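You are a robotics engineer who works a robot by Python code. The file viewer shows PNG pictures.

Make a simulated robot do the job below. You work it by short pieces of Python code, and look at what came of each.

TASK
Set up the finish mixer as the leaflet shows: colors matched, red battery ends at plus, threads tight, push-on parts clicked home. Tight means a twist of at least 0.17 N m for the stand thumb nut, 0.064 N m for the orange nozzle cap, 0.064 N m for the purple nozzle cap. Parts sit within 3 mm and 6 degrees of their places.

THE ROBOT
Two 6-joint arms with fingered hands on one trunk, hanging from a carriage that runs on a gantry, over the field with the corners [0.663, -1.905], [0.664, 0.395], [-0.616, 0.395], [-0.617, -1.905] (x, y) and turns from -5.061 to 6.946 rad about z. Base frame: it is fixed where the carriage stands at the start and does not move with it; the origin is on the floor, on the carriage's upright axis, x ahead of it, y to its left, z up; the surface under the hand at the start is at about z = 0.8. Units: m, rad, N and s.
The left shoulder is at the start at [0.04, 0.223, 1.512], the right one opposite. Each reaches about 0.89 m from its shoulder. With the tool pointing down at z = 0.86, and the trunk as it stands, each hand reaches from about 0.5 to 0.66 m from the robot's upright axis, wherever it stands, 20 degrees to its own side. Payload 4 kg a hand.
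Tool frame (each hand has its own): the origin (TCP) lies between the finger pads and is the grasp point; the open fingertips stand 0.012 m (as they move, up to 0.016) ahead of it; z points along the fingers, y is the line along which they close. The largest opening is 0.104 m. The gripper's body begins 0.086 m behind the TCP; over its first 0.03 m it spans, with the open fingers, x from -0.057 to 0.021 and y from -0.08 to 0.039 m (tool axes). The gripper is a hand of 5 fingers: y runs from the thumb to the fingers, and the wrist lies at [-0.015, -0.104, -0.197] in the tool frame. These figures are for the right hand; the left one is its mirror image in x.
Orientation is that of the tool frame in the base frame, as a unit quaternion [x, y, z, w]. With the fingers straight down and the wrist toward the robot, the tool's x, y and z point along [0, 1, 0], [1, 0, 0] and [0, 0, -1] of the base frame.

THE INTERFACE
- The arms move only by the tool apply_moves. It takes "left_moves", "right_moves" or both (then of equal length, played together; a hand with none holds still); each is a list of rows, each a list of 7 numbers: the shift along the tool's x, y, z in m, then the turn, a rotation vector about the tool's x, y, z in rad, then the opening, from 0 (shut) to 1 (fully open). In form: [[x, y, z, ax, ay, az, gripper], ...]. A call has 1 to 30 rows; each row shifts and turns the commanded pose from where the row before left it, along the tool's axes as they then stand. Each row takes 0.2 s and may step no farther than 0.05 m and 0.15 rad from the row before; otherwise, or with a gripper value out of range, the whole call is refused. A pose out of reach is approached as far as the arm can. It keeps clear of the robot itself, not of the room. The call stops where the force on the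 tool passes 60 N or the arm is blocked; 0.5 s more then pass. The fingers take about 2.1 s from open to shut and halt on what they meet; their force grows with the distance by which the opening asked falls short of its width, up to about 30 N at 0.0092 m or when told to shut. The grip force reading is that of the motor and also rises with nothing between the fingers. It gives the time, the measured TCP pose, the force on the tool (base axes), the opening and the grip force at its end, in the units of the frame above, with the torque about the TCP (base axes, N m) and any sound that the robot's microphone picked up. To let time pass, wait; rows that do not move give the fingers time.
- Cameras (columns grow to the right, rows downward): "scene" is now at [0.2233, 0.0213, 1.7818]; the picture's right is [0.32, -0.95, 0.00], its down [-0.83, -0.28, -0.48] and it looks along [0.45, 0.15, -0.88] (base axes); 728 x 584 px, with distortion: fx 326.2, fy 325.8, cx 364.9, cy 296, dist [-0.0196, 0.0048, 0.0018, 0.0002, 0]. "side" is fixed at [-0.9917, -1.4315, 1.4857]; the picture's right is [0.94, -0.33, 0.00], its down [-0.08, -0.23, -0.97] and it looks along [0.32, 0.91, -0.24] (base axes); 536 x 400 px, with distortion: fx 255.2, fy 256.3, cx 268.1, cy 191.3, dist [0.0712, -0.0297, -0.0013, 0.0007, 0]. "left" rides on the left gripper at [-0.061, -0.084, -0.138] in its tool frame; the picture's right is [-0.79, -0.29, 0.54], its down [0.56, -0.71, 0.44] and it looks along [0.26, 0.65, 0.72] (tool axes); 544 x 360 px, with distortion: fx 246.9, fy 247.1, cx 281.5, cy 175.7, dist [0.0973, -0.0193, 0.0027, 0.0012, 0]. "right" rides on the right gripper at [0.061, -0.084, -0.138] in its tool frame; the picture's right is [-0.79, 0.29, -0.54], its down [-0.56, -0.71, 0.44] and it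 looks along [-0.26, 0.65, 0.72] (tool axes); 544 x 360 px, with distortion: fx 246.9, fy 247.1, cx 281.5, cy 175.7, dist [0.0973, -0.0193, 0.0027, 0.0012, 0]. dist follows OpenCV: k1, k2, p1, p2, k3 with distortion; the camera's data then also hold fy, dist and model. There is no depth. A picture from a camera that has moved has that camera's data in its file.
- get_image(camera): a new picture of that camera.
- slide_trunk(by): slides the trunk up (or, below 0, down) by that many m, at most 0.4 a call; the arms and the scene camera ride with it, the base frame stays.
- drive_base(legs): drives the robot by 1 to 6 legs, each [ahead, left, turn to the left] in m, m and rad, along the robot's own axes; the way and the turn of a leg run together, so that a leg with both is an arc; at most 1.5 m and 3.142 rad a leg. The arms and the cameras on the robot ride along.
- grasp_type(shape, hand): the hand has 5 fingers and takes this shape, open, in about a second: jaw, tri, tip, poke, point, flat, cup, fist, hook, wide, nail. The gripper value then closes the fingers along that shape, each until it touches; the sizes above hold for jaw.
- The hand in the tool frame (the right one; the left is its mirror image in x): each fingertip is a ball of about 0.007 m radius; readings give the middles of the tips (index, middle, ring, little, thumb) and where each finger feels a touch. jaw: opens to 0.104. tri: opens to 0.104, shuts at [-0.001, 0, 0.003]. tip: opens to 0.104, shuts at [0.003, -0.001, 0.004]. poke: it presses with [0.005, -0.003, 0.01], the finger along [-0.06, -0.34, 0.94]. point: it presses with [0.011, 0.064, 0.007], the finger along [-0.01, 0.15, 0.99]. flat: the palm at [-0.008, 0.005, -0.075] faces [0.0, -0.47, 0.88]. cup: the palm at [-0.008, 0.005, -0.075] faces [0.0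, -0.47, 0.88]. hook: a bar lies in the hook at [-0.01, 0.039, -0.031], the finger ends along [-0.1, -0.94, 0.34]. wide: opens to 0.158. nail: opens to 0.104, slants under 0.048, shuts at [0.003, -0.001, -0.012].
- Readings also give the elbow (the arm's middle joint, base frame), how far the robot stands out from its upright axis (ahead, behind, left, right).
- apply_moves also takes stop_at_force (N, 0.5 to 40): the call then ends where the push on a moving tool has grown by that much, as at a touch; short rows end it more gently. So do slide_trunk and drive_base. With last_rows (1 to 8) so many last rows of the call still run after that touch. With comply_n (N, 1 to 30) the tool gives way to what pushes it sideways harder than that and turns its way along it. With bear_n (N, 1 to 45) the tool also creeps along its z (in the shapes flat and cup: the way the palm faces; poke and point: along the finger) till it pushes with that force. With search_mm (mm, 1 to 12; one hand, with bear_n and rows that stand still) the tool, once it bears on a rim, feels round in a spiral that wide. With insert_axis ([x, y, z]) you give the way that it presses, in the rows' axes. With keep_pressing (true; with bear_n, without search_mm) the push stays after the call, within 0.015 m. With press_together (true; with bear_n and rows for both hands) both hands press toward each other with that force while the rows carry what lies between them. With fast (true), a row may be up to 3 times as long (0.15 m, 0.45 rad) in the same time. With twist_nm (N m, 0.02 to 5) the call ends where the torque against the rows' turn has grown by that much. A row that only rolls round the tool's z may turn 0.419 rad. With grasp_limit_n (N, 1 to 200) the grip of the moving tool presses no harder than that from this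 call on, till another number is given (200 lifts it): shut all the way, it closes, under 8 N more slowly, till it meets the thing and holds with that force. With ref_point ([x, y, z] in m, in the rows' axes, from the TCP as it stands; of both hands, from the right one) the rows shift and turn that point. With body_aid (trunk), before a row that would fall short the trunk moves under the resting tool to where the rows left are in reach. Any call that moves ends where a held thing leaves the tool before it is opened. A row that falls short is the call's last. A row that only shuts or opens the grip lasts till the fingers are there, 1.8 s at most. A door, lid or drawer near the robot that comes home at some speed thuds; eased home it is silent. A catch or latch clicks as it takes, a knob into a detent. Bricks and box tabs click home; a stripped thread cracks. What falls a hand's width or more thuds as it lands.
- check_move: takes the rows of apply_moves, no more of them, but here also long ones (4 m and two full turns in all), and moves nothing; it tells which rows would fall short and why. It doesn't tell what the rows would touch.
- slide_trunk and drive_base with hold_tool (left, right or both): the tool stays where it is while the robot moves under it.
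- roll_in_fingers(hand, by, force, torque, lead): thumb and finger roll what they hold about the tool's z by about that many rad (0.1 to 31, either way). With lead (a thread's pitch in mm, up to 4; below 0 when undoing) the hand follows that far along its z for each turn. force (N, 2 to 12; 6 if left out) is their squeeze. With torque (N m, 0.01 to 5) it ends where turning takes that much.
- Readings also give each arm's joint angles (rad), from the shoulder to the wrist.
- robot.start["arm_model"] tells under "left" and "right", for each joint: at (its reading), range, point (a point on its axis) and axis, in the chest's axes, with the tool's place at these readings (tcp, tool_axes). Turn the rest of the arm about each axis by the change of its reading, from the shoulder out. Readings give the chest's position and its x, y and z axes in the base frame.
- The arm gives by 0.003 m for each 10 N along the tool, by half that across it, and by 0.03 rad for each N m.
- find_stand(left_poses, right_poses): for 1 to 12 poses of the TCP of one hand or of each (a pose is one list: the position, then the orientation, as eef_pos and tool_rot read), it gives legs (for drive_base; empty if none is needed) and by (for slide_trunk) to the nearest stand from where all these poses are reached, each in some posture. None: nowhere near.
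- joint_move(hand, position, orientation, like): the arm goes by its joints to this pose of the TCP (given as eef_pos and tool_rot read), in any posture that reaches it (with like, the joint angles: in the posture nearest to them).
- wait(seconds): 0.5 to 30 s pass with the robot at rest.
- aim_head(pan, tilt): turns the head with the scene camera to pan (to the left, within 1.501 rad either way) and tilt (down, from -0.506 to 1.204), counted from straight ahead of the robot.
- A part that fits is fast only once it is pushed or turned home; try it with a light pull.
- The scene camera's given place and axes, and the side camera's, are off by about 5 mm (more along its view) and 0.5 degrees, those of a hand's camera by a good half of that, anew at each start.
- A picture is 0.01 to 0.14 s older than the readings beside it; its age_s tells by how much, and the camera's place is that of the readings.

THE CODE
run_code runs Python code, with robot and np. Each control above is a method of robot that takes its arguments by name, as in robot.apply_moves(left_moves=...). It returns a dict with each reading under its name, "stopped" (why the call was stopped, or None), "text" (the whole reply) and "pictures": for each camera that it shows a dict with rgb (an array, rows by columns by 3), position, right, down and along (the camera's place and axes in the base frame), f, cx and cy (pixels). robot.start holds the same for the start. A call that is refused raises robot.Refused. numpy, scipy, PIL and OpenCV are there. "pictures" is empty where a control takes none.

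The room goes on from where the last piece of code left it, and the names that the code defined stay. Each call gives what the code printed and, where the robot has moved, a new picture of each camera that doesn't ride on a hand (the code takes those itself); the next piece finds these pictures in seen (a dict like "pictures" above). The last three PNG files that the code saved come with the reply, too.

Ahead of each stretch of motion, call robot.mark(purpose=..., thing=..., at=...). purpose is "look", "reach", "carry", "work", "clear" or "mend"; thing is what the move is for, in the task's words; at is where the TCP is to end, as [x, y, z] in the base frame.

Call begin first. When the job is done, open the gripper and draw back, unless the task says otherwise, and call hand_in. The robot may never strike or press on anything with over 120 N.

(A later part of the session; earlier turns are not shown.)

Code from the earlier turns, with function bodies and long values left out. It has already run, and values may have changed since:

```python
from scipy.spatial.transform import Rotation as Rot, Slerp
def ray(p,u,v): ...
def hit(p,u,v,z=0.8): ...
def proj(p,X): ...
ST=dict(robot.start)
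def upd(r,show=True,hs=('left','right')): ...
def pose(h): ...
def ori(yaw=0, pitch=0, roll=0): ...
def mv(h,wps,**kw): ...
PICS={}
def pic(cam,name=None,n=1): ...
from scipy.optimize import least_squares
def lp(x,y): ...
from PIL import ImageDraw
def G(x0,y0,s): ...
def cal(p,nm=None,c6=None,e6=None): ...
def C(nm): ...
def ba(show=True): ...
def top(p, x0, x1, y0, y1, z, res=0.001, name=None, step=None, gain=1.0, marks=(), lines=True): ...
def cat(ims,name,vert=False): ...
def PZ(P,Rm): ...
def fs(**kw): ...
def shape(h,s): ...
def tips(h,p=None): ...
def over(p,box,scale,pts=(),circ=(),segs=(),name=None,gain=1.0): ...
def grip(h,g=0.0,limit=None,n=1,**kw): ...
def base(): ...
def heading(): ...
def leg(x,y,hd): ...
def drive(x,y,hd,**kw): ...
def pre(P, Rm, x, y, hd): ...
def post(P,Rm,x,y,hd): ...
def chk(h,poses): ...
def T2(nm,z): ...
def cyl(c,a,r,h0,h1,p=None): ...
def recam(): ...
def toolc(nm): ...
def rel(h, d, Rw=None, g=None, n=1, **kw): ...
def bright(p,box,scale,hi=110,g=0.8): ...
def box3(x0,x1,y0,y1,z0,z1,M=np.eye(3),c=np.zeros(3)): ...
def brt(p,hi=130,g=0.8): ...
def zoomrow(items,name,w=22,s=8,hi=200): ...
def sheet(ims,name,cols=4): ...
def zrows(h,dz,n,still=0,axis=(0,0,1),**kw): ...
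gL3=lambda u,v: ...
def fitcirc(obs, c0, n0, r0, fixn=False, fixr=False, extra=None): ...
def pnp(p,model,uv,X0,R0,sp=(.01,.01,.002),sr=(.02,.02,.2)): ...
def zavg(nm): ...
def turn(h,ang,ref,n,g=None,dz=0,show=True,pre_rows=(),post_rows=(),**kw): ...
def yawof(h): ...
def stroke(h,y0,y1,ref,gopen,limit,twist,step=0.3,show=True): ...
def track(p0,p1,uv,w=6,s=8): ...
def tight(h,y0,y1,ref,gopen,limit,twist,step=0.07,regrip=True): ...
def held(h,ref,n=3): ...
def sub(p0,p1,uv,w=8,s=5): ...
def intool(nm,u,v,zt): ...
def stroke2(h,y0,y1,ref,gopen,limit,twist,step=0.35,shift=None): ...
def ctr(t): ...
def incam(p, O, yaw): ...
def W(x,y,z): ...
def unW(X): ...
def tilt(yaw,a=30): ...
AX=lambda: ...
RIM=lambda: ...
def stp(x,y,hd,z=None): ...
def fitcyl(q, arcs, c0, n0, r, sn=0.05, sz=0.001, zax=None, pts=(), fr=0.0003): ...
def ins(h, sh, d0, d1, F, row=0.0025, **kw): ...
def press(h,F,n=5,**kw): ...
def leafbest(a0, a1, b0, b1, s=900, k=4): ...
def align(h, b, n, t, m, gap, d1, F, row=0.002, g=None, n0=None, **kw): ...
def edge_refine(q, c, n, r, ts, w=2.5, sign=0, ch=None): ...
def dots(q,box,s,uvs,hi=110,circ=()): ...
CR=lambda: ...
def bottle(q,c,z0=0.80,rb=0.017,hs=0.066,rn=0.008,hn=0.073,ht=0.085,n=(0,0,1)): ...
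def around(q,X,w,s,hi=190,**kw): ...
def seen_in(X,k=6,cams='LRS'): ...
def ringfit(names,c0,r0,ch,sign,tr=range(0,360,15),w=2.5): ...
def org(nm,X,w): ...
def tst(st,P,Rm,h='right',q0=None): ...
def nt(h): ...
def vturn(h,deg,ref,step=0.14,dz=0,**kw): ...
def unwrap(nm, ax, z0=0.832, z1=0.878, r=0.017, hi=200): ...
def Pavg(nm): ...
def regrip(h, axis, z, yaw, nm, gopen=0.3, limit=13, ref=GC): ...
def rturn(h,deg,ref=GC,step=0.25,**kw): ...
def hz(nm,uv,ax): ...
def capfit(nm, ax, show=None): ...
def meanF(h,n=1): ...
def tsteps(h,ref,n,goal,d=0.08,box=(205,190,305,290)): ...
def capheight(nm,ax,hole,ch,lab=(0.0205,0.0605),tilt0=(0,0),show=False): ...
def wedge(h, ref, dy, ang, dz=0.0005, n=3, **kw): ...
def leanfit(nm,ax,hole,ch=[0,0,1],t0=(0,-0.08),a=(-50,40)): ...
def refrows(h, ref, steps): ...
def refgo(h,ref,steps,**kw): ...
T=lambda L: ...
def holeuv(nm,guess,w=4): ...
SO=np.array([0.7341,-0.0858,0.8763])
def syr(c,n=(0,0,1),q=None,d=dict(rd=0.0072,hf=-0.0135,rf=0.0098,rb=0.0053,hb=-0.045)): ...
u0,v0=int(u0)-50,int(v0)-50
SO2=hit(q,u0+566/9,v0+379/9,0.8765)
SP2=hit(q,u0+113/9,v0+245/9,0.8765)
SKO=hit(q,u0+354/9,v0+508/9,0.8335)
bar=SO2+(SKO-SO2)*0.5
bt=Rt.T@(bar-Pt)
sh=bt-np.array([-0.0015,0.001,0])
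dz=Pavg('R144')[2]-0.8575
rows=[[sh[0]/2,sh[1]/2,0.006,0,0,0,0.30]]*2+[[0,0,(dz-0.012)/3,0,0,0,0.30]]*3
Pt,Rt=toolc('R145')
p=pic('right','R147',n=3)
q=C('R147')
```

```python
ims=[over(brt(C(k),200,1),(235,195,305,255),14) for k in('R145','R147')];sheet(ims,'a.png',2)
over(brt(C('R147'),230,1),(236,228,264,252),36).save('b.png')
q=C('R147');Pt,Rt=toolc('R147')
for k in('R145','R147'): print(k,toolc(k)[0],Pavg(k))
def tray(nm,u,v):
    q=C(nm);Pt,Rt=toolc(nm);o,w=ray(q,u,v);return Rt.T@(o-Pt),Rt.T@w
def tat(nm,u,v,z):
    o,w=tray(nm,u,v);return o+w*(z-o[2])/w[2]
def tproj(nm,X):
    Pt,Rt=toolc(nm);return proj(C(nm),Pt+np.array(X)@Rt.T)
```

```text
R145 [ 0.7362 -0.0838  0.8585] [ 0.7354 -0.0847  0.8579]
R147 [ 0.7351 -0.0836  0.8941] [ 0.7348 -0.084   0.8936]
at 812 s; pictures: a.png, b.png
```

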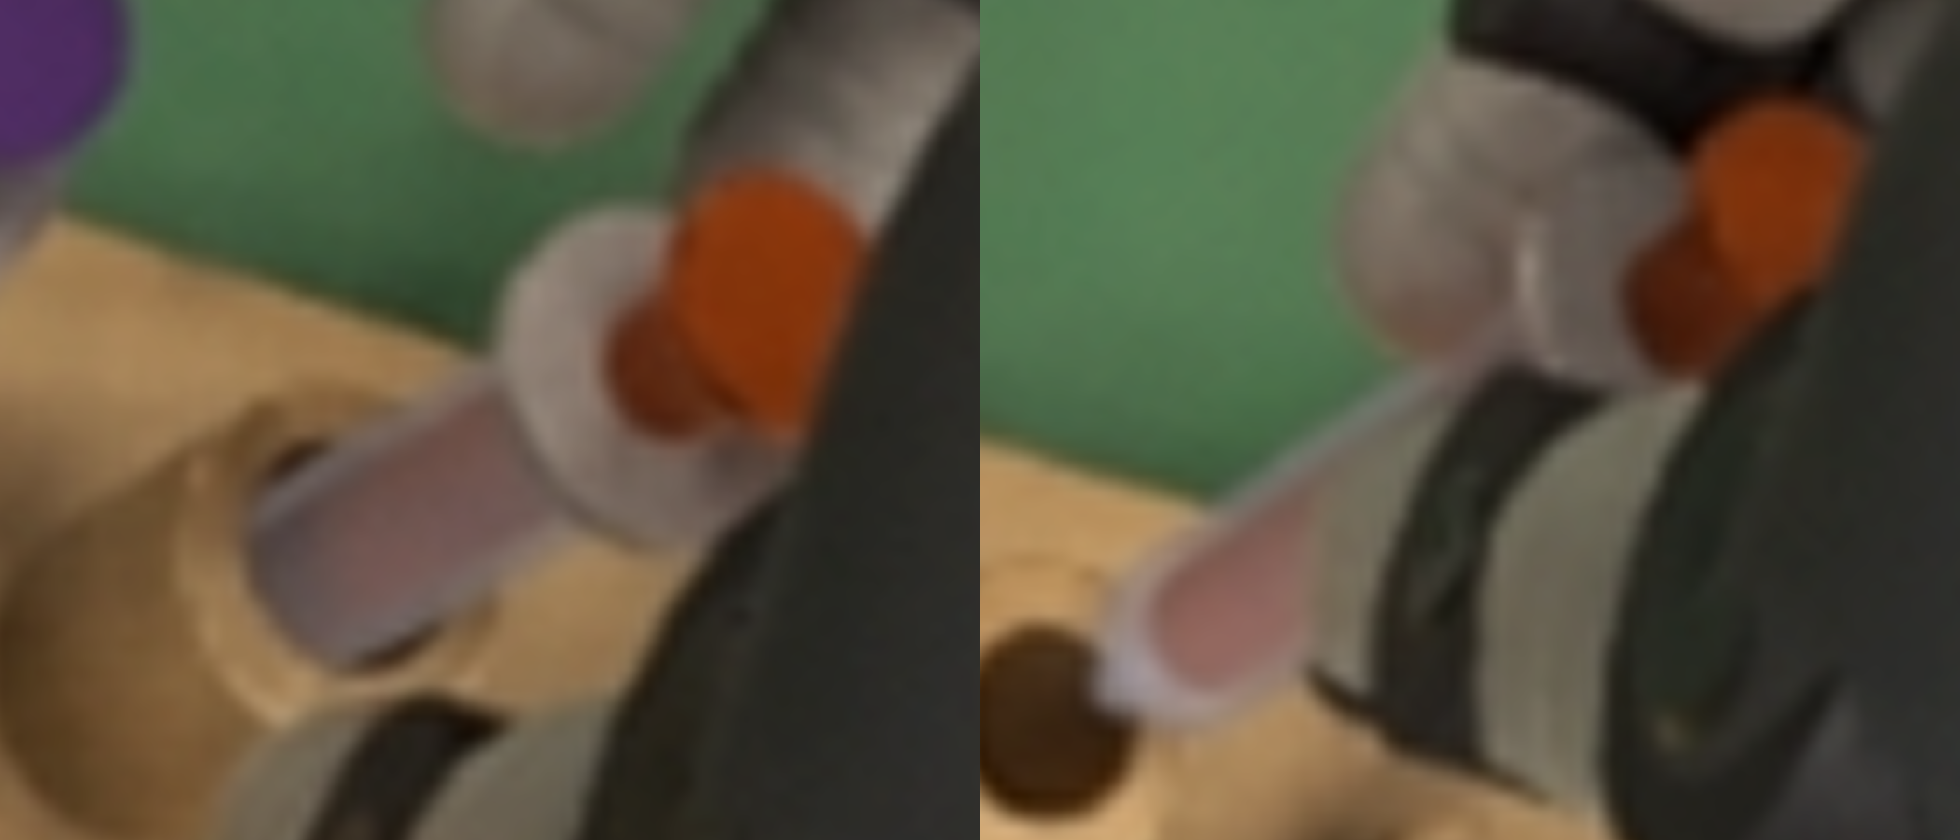

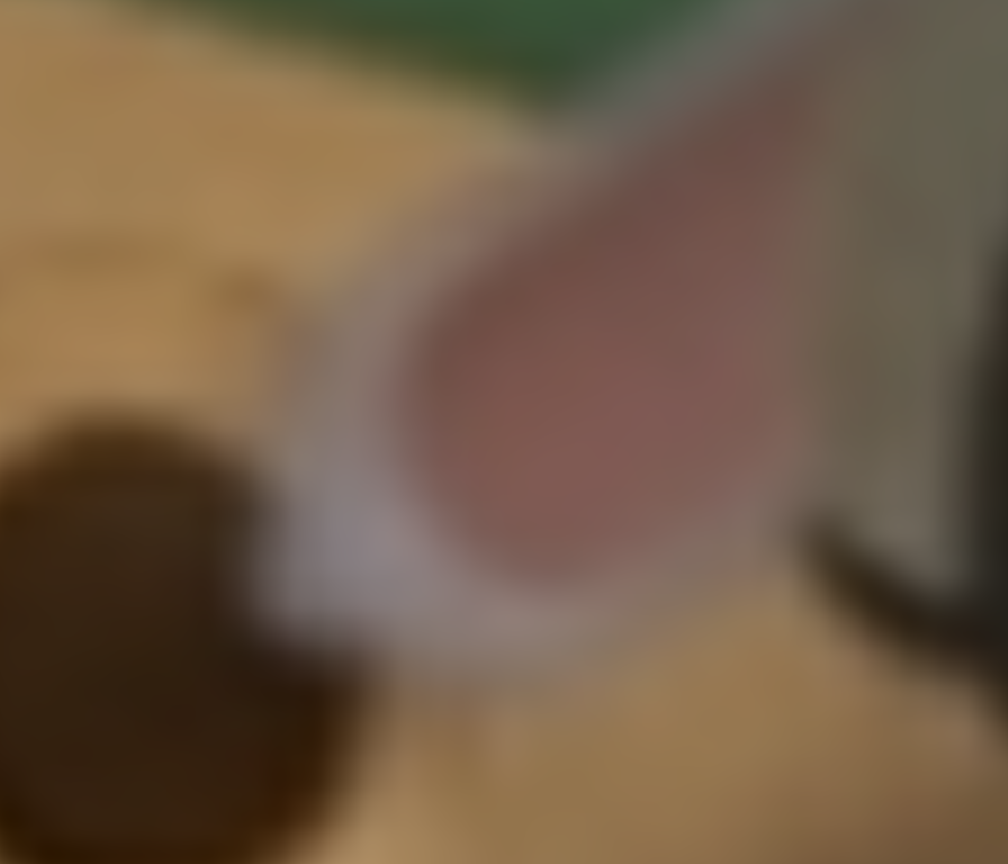

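```python
d0=tat('R145',290.4,216.4,-0.0183);s0=tat('R145',259.6,234.6,0.0247);d1=tat('R147',293.8,211.4,-0.0183)
print('disc before',d0,'socket',s0,'disc after',d1)
for zt in(0.046,0.048,0.050,0.052,0.054):
    tp=tat('R147',245.0,243.7,zt);ax=(d1-tp);L=np.linalg.norm(ax);ax/=L
    print(zt,tp.round(4),'L %.4f'%L,'axis',ax.round(3),'at grip',(tp+ax*(0.0035-tp[2])/ax[2]).round(4),'at socket top',(tp+ax*(0.0247-tp[2])/ax[2]).round(4))
for zt in(0.038,0.04,0.042,0.044): print(zt,tat('R147',249.3,241.05,zt).round(4))
print('socket top now',tat('R147',200+237/6,160+520/6,0.8941-0.8335))
```

```text
disc before [-0.0011  0.0002 -0.0183] socket [-0.0017  0.0005  0.0247] disc after [-0.0024  0.005  -0.0183]
0.046 [-0.0005 -0.002   0.046 ] L 0.0647 axis [-0.029  0.108 -0.994] at grip [-0.0017  0.0026  0.0035] at socket top [-0.0011  0.0003  0.0247]
0.048 [-0.0011 -0.0011  0.048 ] L 0.0666 axis [-0.019  0.092 -0.996] at grip [-0.0019  0.003   0.0035] at socket top [-0.0015  0.001   0.0247]
0.05 [-0.0017 -0.0002  0.05  ] L 0.0685 axis [-0.009  0.076 -0.997] at grip [-0.0022  0.0033  0.0035] at socket top [-0.002   0.0017  0.0247]
0.052 [-0.0023  0.0007  0.052 ] L 0.0704 axis [-0.     0.061 -0.998] at grip [-0.0024  0.0037  0.0035] at socket top [-0.0024  0.0024  0.0247]
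0.054 [-0.003   0.0016  0.054 ] L 0.0724 axis [ 0.008  0.047 -0.999] at grip [-0.0025  0.004   0.0035] at socket top [-0.0027  0.003   0.0247]
0.038 [-0.0004 -0.0019  0.038 ]
0.04 [-0.001 -0.001  0.04 ]
0.042 [-0.0017 -0.0001  0.042 ]
0.044 [-0.0023  0.0009  0.044 ]
socket top now [-0.0015 -0.0002  0.0606]
at 812 s; pictures: none, as the robot has not moved
```

```python
q=C('R143');HA=hit(q,*holeuv('R143',(140+398/5,150+158/5)),0.9117);HB=hit(q,*holeuv('R143',(140+728/5,150+362/5)),0.9117);print(HA,HB)
def upright(yaw,n):
    # hand orientation that makes the tool-frame axis n point straight up
    R0=ori(yaw);n=np.array(n,float)/np.linalg.norm(n);w=np.cross(R0@n,[0,0,1.]);s=np.linalg.norm(w)
    return Rot.from_rotvec(w/max(s,1e-9)*np.arcsin(s)).as_matrix()@R0
tipO=np.array([-0.0014,-0.0006,0.049]);axO=np.array([-0.014,0.084,-0.996])
Rb=upright(20,axO);Pb=np.array([0.5737,0.3784,0.9117])-Rb@tipO
P,Rm=pose('right')
route=[([0.70,-0.075,0.915],Rm,0),([0.665,0.13,0.962],ori(0),0),([0.635,0.33,0.99],upright(15,axO),0),(Pb+[0,0,0.03],Rb,0),(Pb+[0,0,0.012],Rb,0)]
ok=mv('right',route,dry=True,blend=0.025);print(ok,Pb)
if ok:
    r=mv('right',route,blend=0.025)
    p=pic('right','R148',n=3);q=C('R148');Pt,Rt=toolc('R148')
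    over(brt(q,200,1),(220,200,300,270),12,pts=[HA,Pt+Rt@tipO]).save('a.png');bright(p,(0,0,544,360),2,220).save('b.png')
```

```text
[0.5728 0.3772 0.9117] [0.5717 0.3269 0.9117]
right 15 rows {'err': 0.0001, 'marg': 0.44, 'sing': np.float64(0.48), 'dq': np.float64(0.35), 'q': array([-0.14,  0.04,  0.  ,  2.04, -0.16, -1.2 ,  0.26])}
True [0.5697 0.3792 0.9606]
t 815.6 stopped: None | right joints allow a turn about the tool's z of: [0.873, -2.094]
  right P [0.5689 0.3803 0.97  ] rot [-0.1 -4.8 20.1] F [0.1, -0.1, -0.3] T [0.01, -0.02, -0.01] gap 0.0005 grip 14.3
    right_touch: [[0.0033, 0.0065, 0.0027], [-0.0062, 0.0028, 0.0026], -, -, [-0.0011, -0.0032, 0.0029]]
at 816 s; pictures: scene, side, a.png, b.png
```

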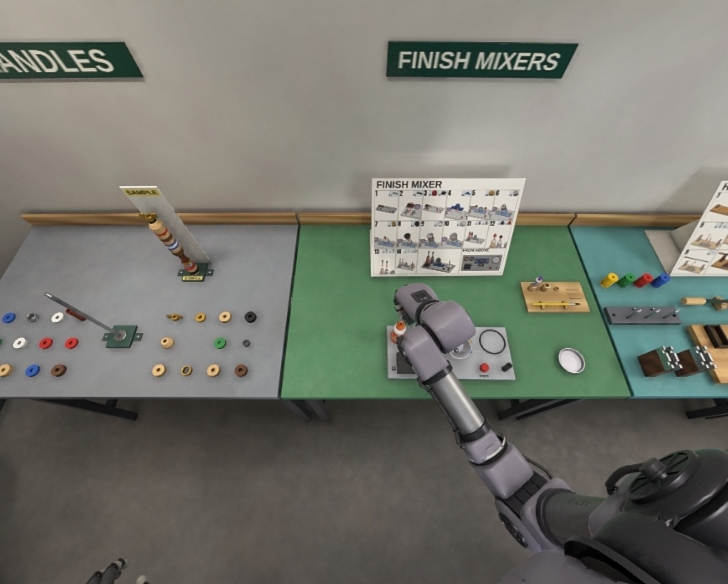

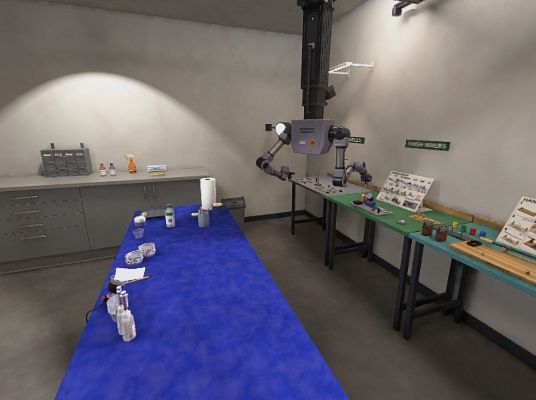

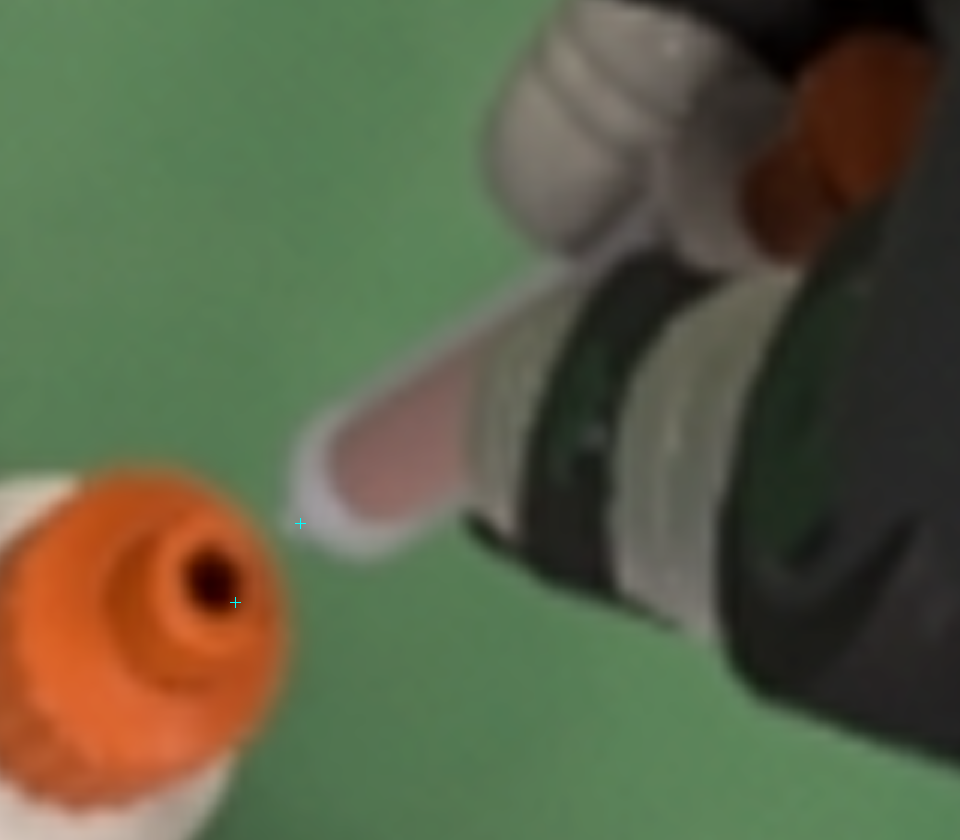

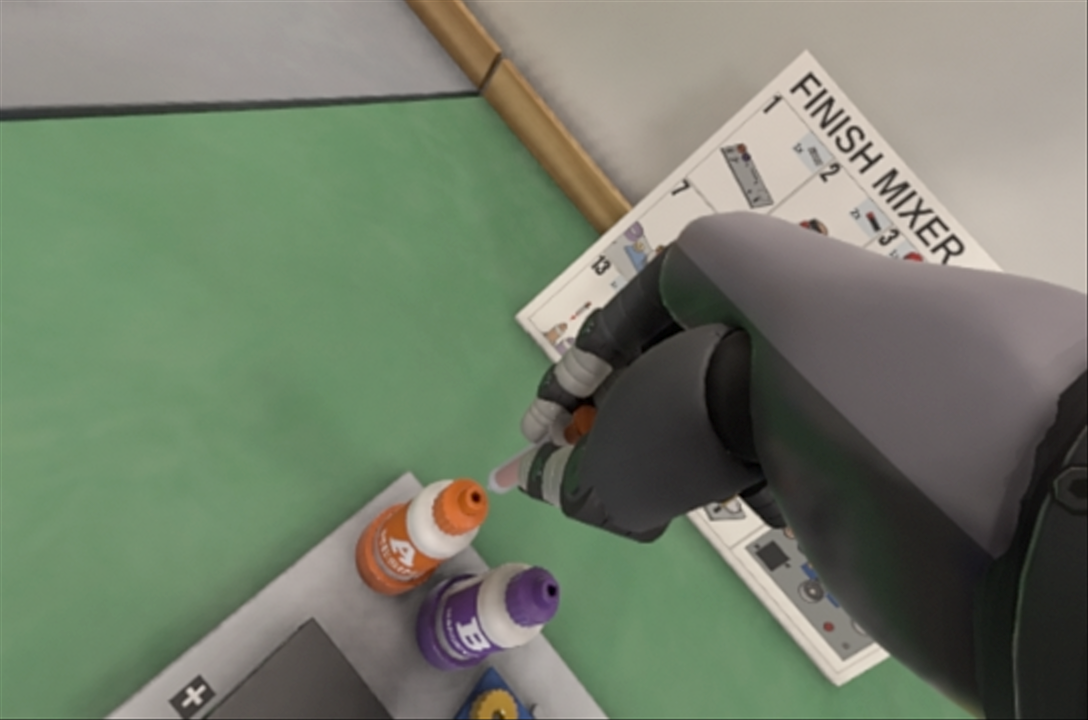

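```python
p=pic('right','R148',n=8);q=C('R148');Pt,Rt=toolc('R148')
def zoom(nm,box,s,ch=None,lo=None,hi=None,pts=(),circ=()):
    q=dict(C(nm));a=q['rgb'].astype(float)
    if ch is not None: a=np.repeat((a@np.array(ch,float))[...,None],3,2)
    w=a[box[1]:box[3],box[0]:box[2]];lo=np.percentile(w,1) if lo is None else lo;hi=np.percentile(w,99.7) if hi is None else hi
    q['rgb']=np.clip((a-lo)/(hi-lo)*255,0,255).astype(np.uint8);return over(q,box,s,pts=pts,circ=circ)
box=(230,228,266,258)
sheet([zoom('R148',box,24),zoom('R148',box,24,ch=[0,-1,1]),zoom('R147',box,24),zoom('R147',box,24,ch=[-0.6,0,1])],'a.png',2)
h_=holeuv('R148',(237.7,248.5),3);H=hit(q,*h_,0.9117);print(h_,H,Rt.T@(H-Pt),Pt,Pavg('R148'),Rt.T@[0,0,1])
```

```text
(237.76489028213163, 248.62970219435735) [0.5725 0.3793 0.9117] [-0.0006 -0.0027  0.0599] [0.5699 0.38   0.9716] [0.5694 0.3802 0.9708] [-0.015   0.0815 -0.9966]
at 816 s; pictures: a.png
```

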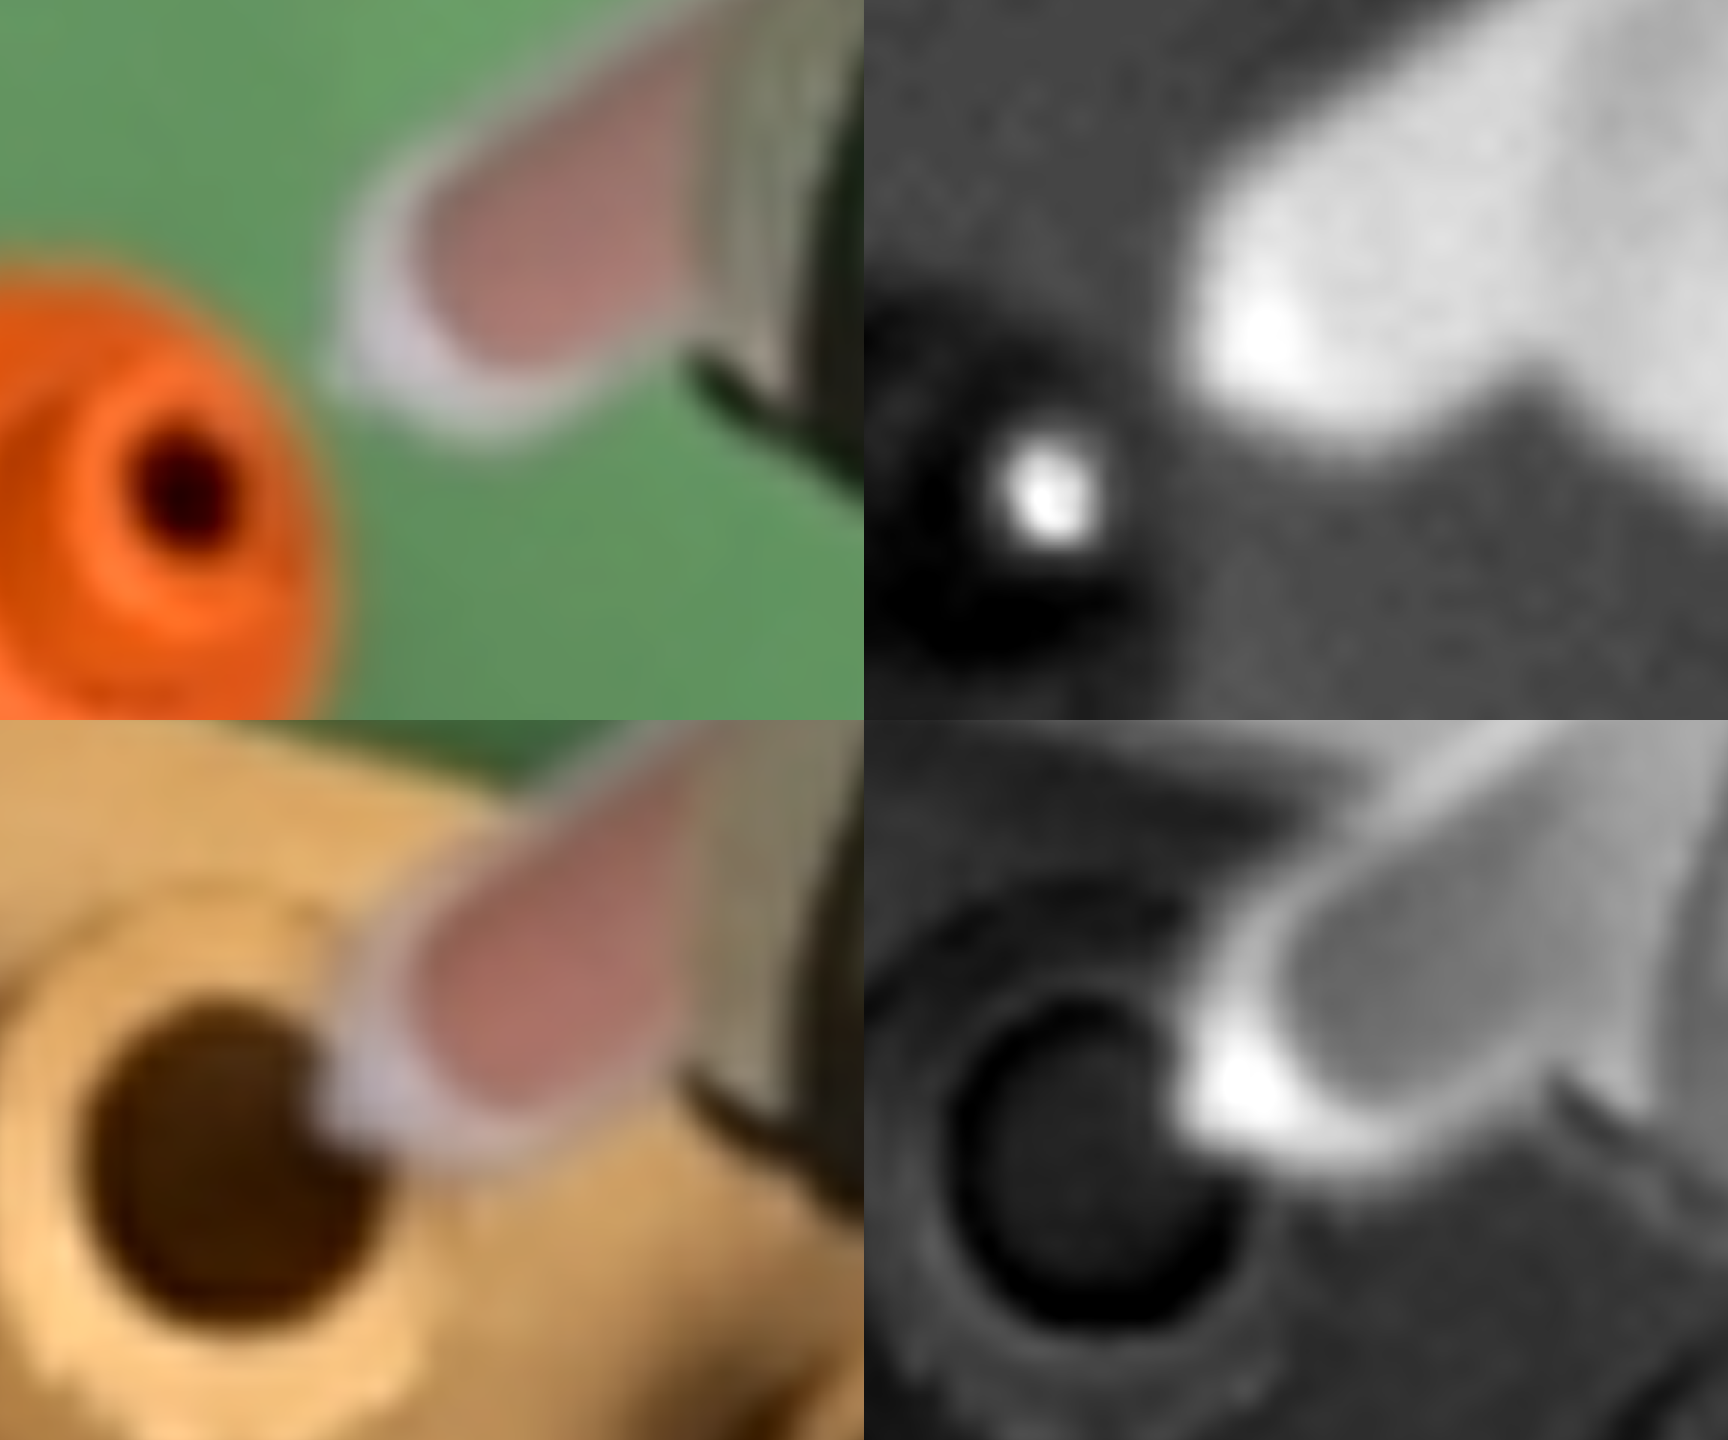

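```python
o_,w_=tray('R148',245.5,242.8);w_=w_/w_[2];tipO=tat('R148',245.5,242.8,0.049);Ht=tat('R148',*h_,0.0595);print(tipO,Ht,w_)
d=Ht-w_*0.004-tipO;print(d)
r=upd(robot.apply_moves(right_moves=[[*map(float,d/2),0,0,0,0]]*2),hs=('right',))
p=pic('right','R149',n=8);q=C('R149');Pt,Rt=toolc('R149')
box=(222,222,266,266)
sheet([zoom('R148',box,20),zoom('R149',box,20,pts=[Pt+Rt@tipO])],'a.png',2)
```

```text
[-0.0015  0.0002  0.049 ] [-0.0005 -0.0029  0.0595] [-0.3144  0.4573  1.    ]
[ 0.0022 -0.0049  0.0065]
t 816.2 stopped: None | right joints allow a turn about the tool's z of: [0.698, -2.094]
  right P [0.5651 0.3804 0.9647] rot [ 0.  -4.7 20.1] F [-0.2, 0.3, -1.5] T [0.02, 0.0, 0.0] gap 0.0005 grip 13.9
    right_touch: [[0.0029, 0.0059, 0.003], [-0.0055, 0.003, 0.0029], -, -, [-0.0023, -0.0029, 0.003]]
at 816 s; pictures: scene, side, a.png
```

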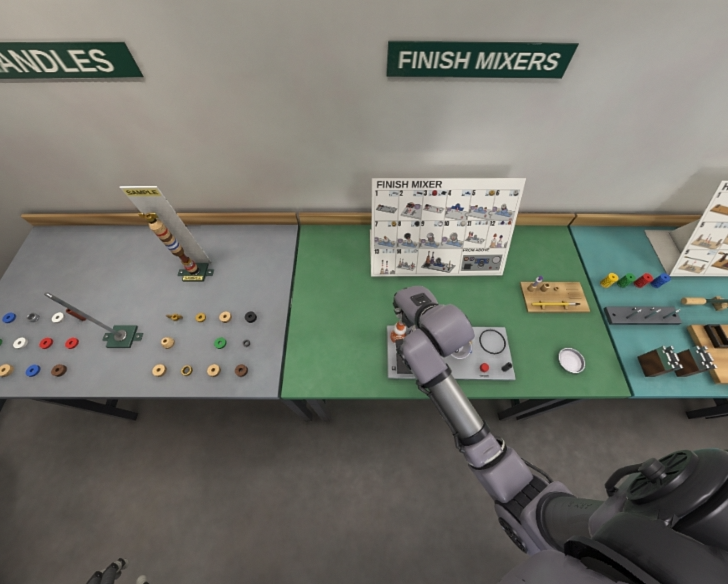

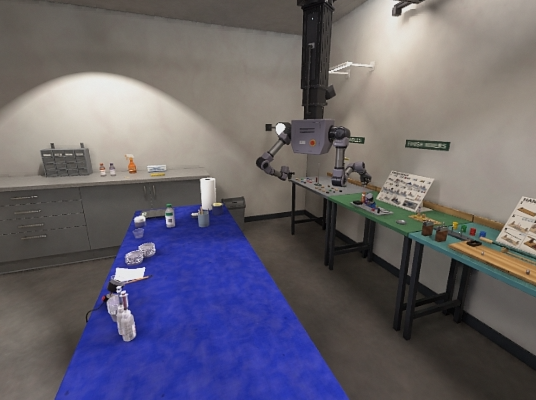

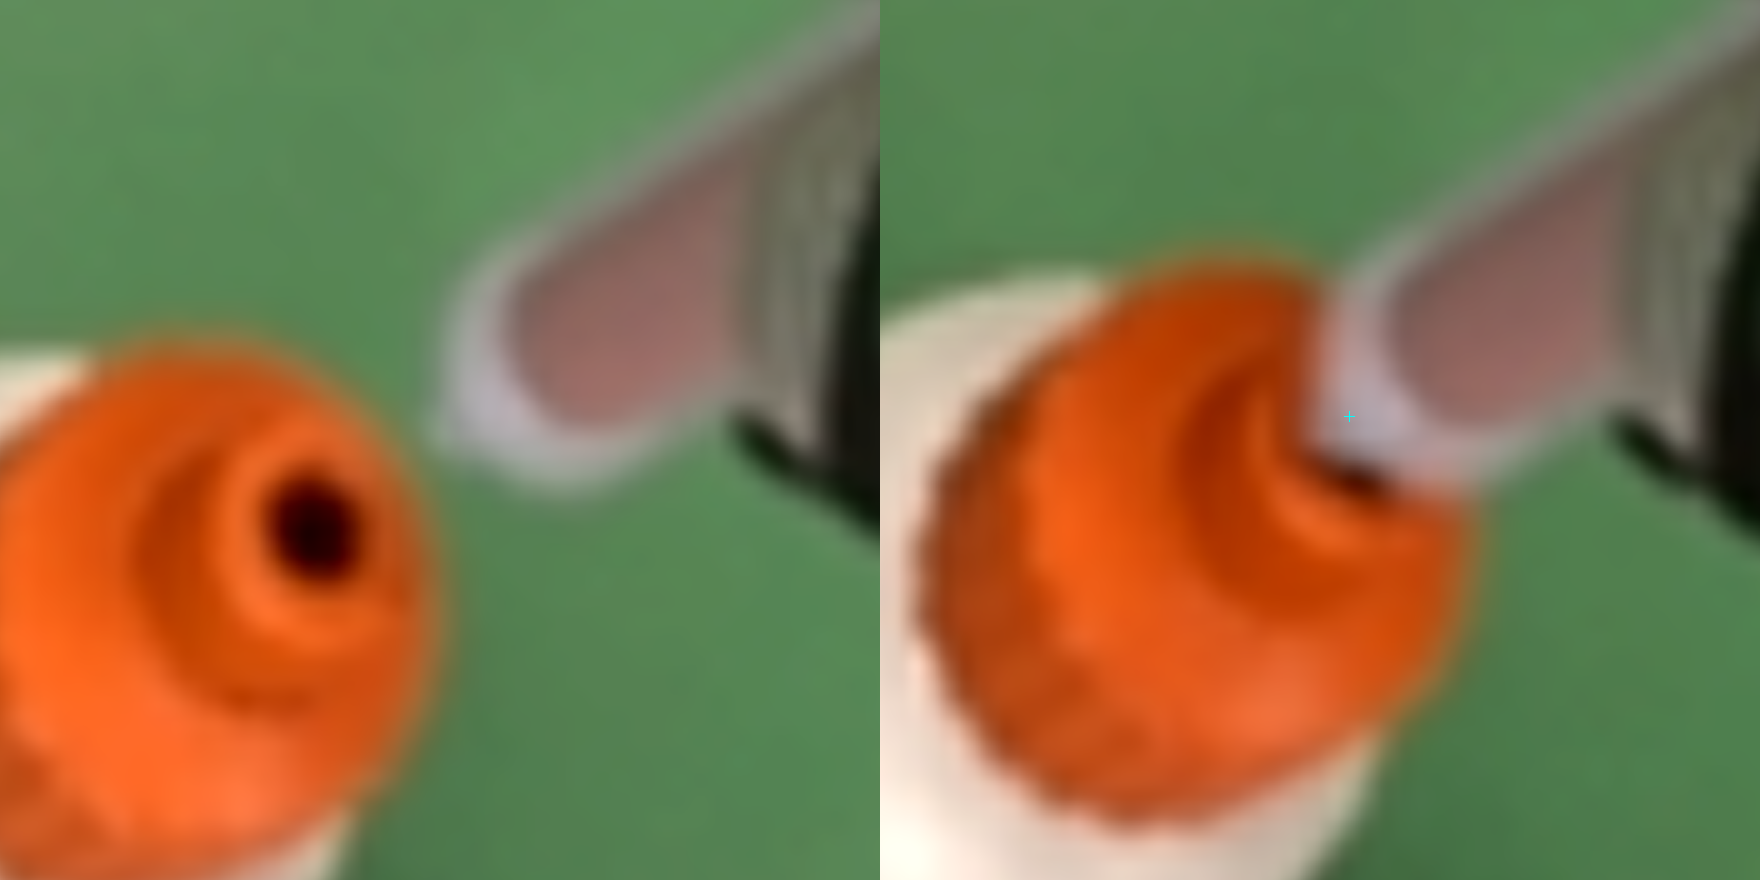

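```python
def tipin(nm,tipuv,holeuv_,ztip,gap,past=0.0013,down=0.008,F=3.0):
    o_,w_=tray(nm,*tipuv);w_=w_/w_[2];c=tat(nm,*holeuv_,ztip+gap)-tat(nm,*tipuv,ztip+gap);dn=toolc(nm)[1].T@np.array([0,0,-1.])
    a=w_*(gap+past);back=-(w_-dn/dn[2])*past
    st=[c+a*0.25]+[a*0.25]*3+[dn*down/4+back/2]*2+[dn*down/4]*2
    P0,R0=pose('right');r=upd(robot.apply_moves(right_moves=[[*map(float,s),0,0,0,0] for s in st],stop_at_force=F),hs=('right',))
    print('corr',c,'went',(R0.T@(pose('right')[0]-P0)).round(4),'sank %.4f'%(P0[2]-pose('right')[0][2]));return r
robot.mark(purpose='work',thing='orange syringe',at=[0.5697,0.3792,0.953])
r=tipin('R149',(245.5,242.8),(246.3,243.8),0.049,0.004)
p=pic('right','R150',n=4);sheet([zoom('R149',(222,205,300,266),11),zoom('R150',(222,205,300,266),11)],'a.png',2)
```

```text
t 818.3 stopped: stopped in row 8 (right hand): the force on the tool changed by as much as was asked; the commanded pose now lies on the row's line, as far along as the tool got | right joints allow a turn about the tool's z of: [0.873, -2.094] | stopped in row 8 (right hand): the force on the tool changed by as much as was asked; the commanded pose now lies on the row's line, as far along as the tool got
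  right P [0.5682 0.3792 0.9594] rot [ 0.1 -4.8 20.1] F [-1.7, 0.6, 0.8] T [-0.03, 0.02, -0.01] gap 0.0006 grip 13.8
    right_touch: [[0.003, 0.0059, 0.0026], [-0.0066, 0.0033, 0.0045], -, -, [-0.0012, -0.0031, 0.0026]]
corr [-0.001  -0.0004 -0.    ] went [-0.0021  0.0021  0.0055] sank 0.0053
at 818 s; pictures: scene, side, a.png
```

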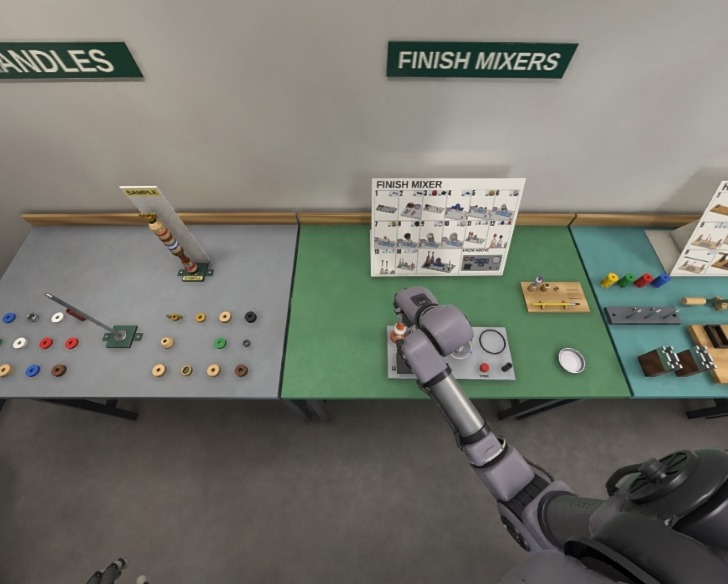

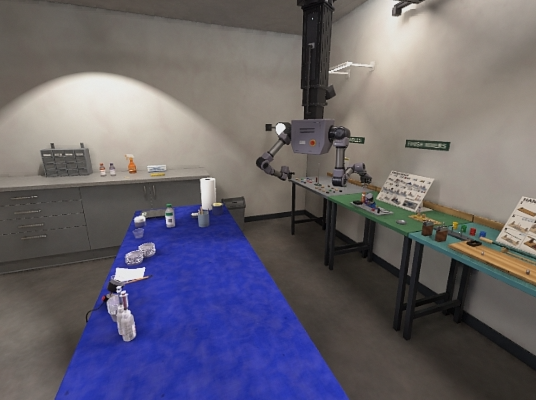

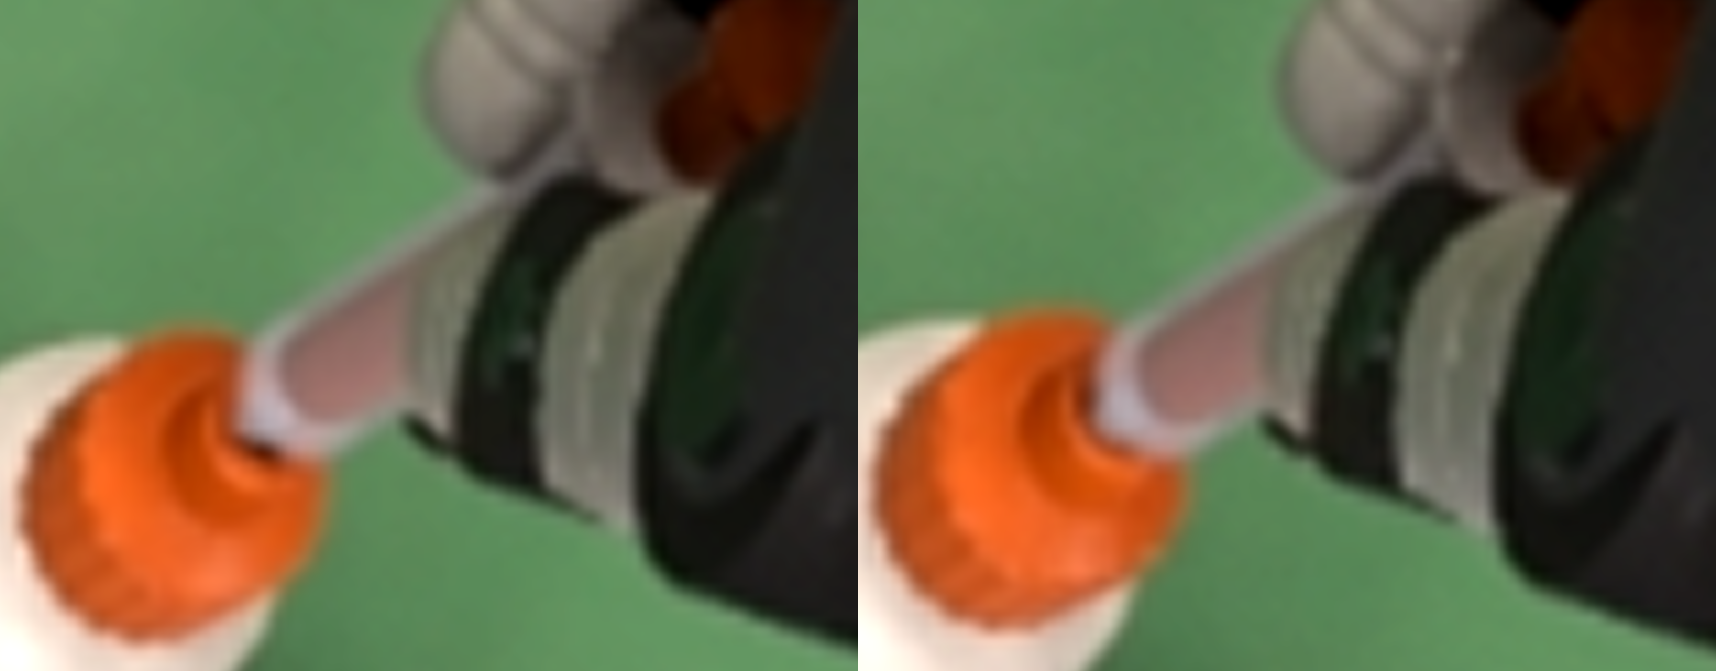

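```python
def track(nm0,nm1,c0,guess,box=(-16,-14,-1,16),ch=(1,-0.3,0)):
    # where the pixel c0 of picture nm0 lies in nm1 (shift and scale fit of the patch left of it)
    from scipy.ndimage import map_coordinates
    A=PICS[nm0]['rgb'].astype(float)@np.array(ch);B=PICS[nm1]['rgb'].astype(float)@np.array(ch)
    yy,xx=np.mgrid[box[1]:box[3]:0.5,box[0]:box[2]:0.5];m=np.hypot(xx,yy)>5.5;xx,yy=xx[m],yy[m]
    a=map_coordinates(A,[c0[1]+yy,c0[0]+xx],order=3)
    def f(x):
        b=map_coordinates(B,[x[1]+yy*x[2],x[0]+xx*x[2]],order=3);return (b*x[3]+x[4]-a)
    o=least_squares(f,[guess[0],guess[1],1.03,1,0],loss='soft_l1',f_scale=5,x_scale=[1,1,.05,.1,10]);print(nm1,'hole at',o.x[:2].round(2),'scale %.3f'%o.x[2],'rms %.1f'%np.sqrt(np.mean(o.fun**2)));return o.x[:2]
h149=track('R148','R149',h_,(246,243.5));h150=track('R148','R150',h_,(246,242))
box=(232,230,260,254);a=zoom('R150',box,32);d=ImageDraw.Draw(a)
for (u,v),c in(((245.5,242.8),'cyan'),(h150,'yellow')):
    u,v=(u-box[0])*32,(v-box[1])*32;d.ellipse([u-4,v-4,u+4,v+4],fill=c)
sheet([zoom('R149',box,32),a],'a.png',2);print(Pavg('R149'),Pavg('R150'))
```

```text
R149 hole at [245.5  244.55] scale 0.988 rms 5.0
R150 hole at [245.45 242.64] scale 0.995 rms 4.5
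[0.5651 0.3804 0.9649] [0.568  0.3794 0.959 ]
at 818 s; pictures: a.png
```

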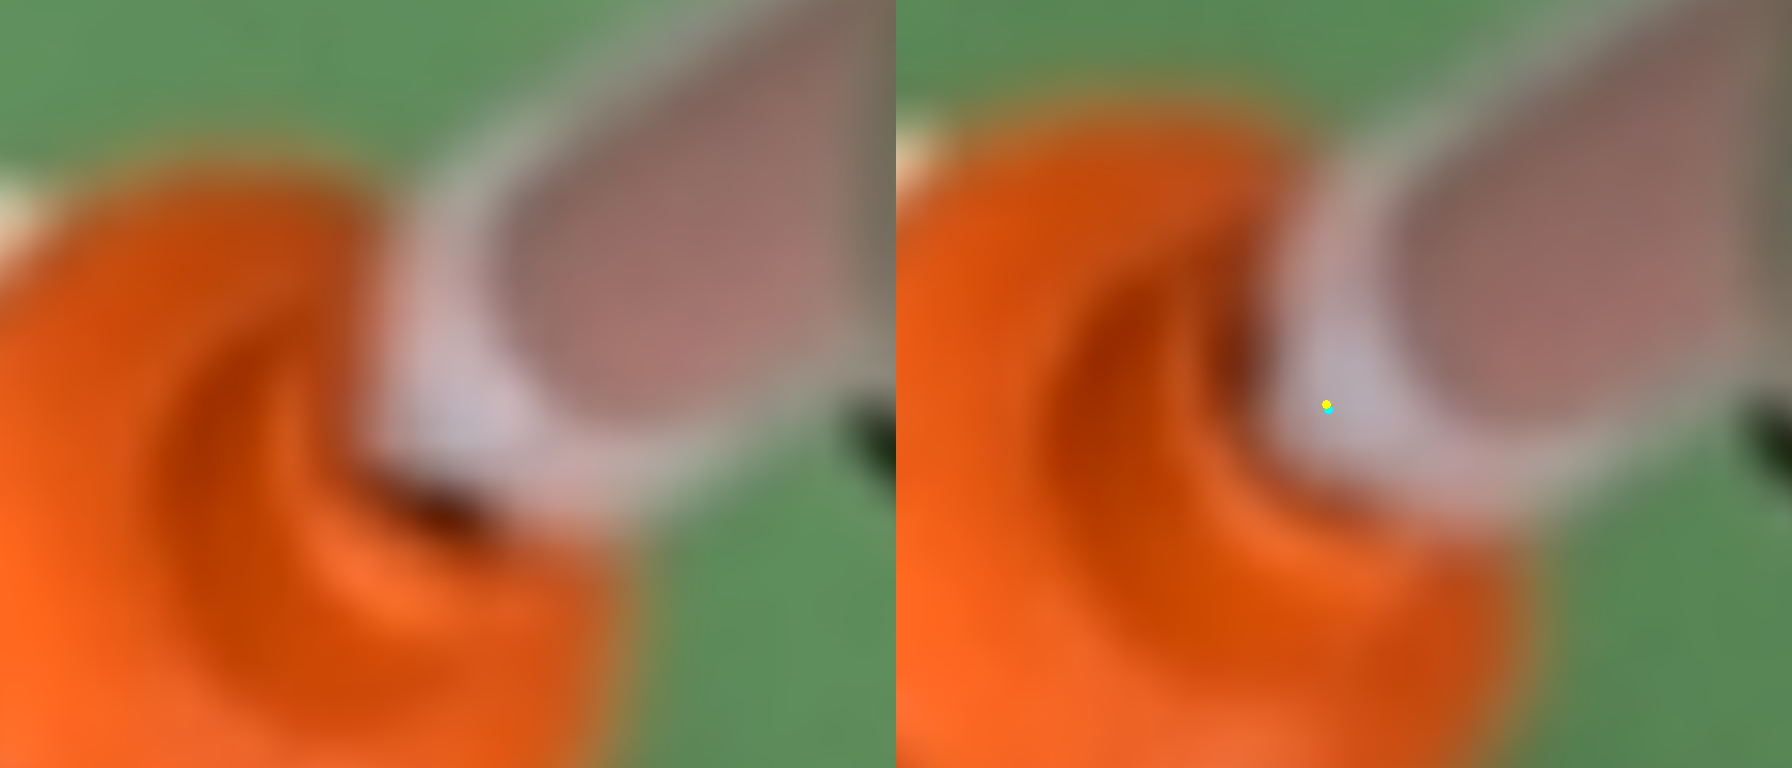

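```python
dn=pose('right')[1].T@np.array([0,0,-1.])
r=press('right',7,6,insert_axis=[float(x) for x in dn])
p=pic('right','R151',n=4);sheet([zoom('R150',(222,195,310,266),10),zoom('R151',(222,195,310,266),10)],'a.png',2)
```

```text
t 819.6 stopped: None | right joints allow a turn about the tool's z of: [0.873, -2.094]
  right P [0.5689 0.3791 0.9567] rot [-0.1 -5.  20. ] F [0.3, -0.1, 6.9] T [-0.05, -0.03, 0.02] gap 0.0007 grip 14.6
    right_mean force: [-0.1, -0.06, 5.5]
    right_touch: [[0.0028, 0.0058, 0.0031], [-0.0059, 0.0035, 0.0038], -, -, [-0.0021, -0.0031, 0.0033]]
   went (tool) [-0.0003  0.0004  0.0027] F tool [-0.3  0.8 -6.9]
at 820 s; pictures: scene, side, a.png
```

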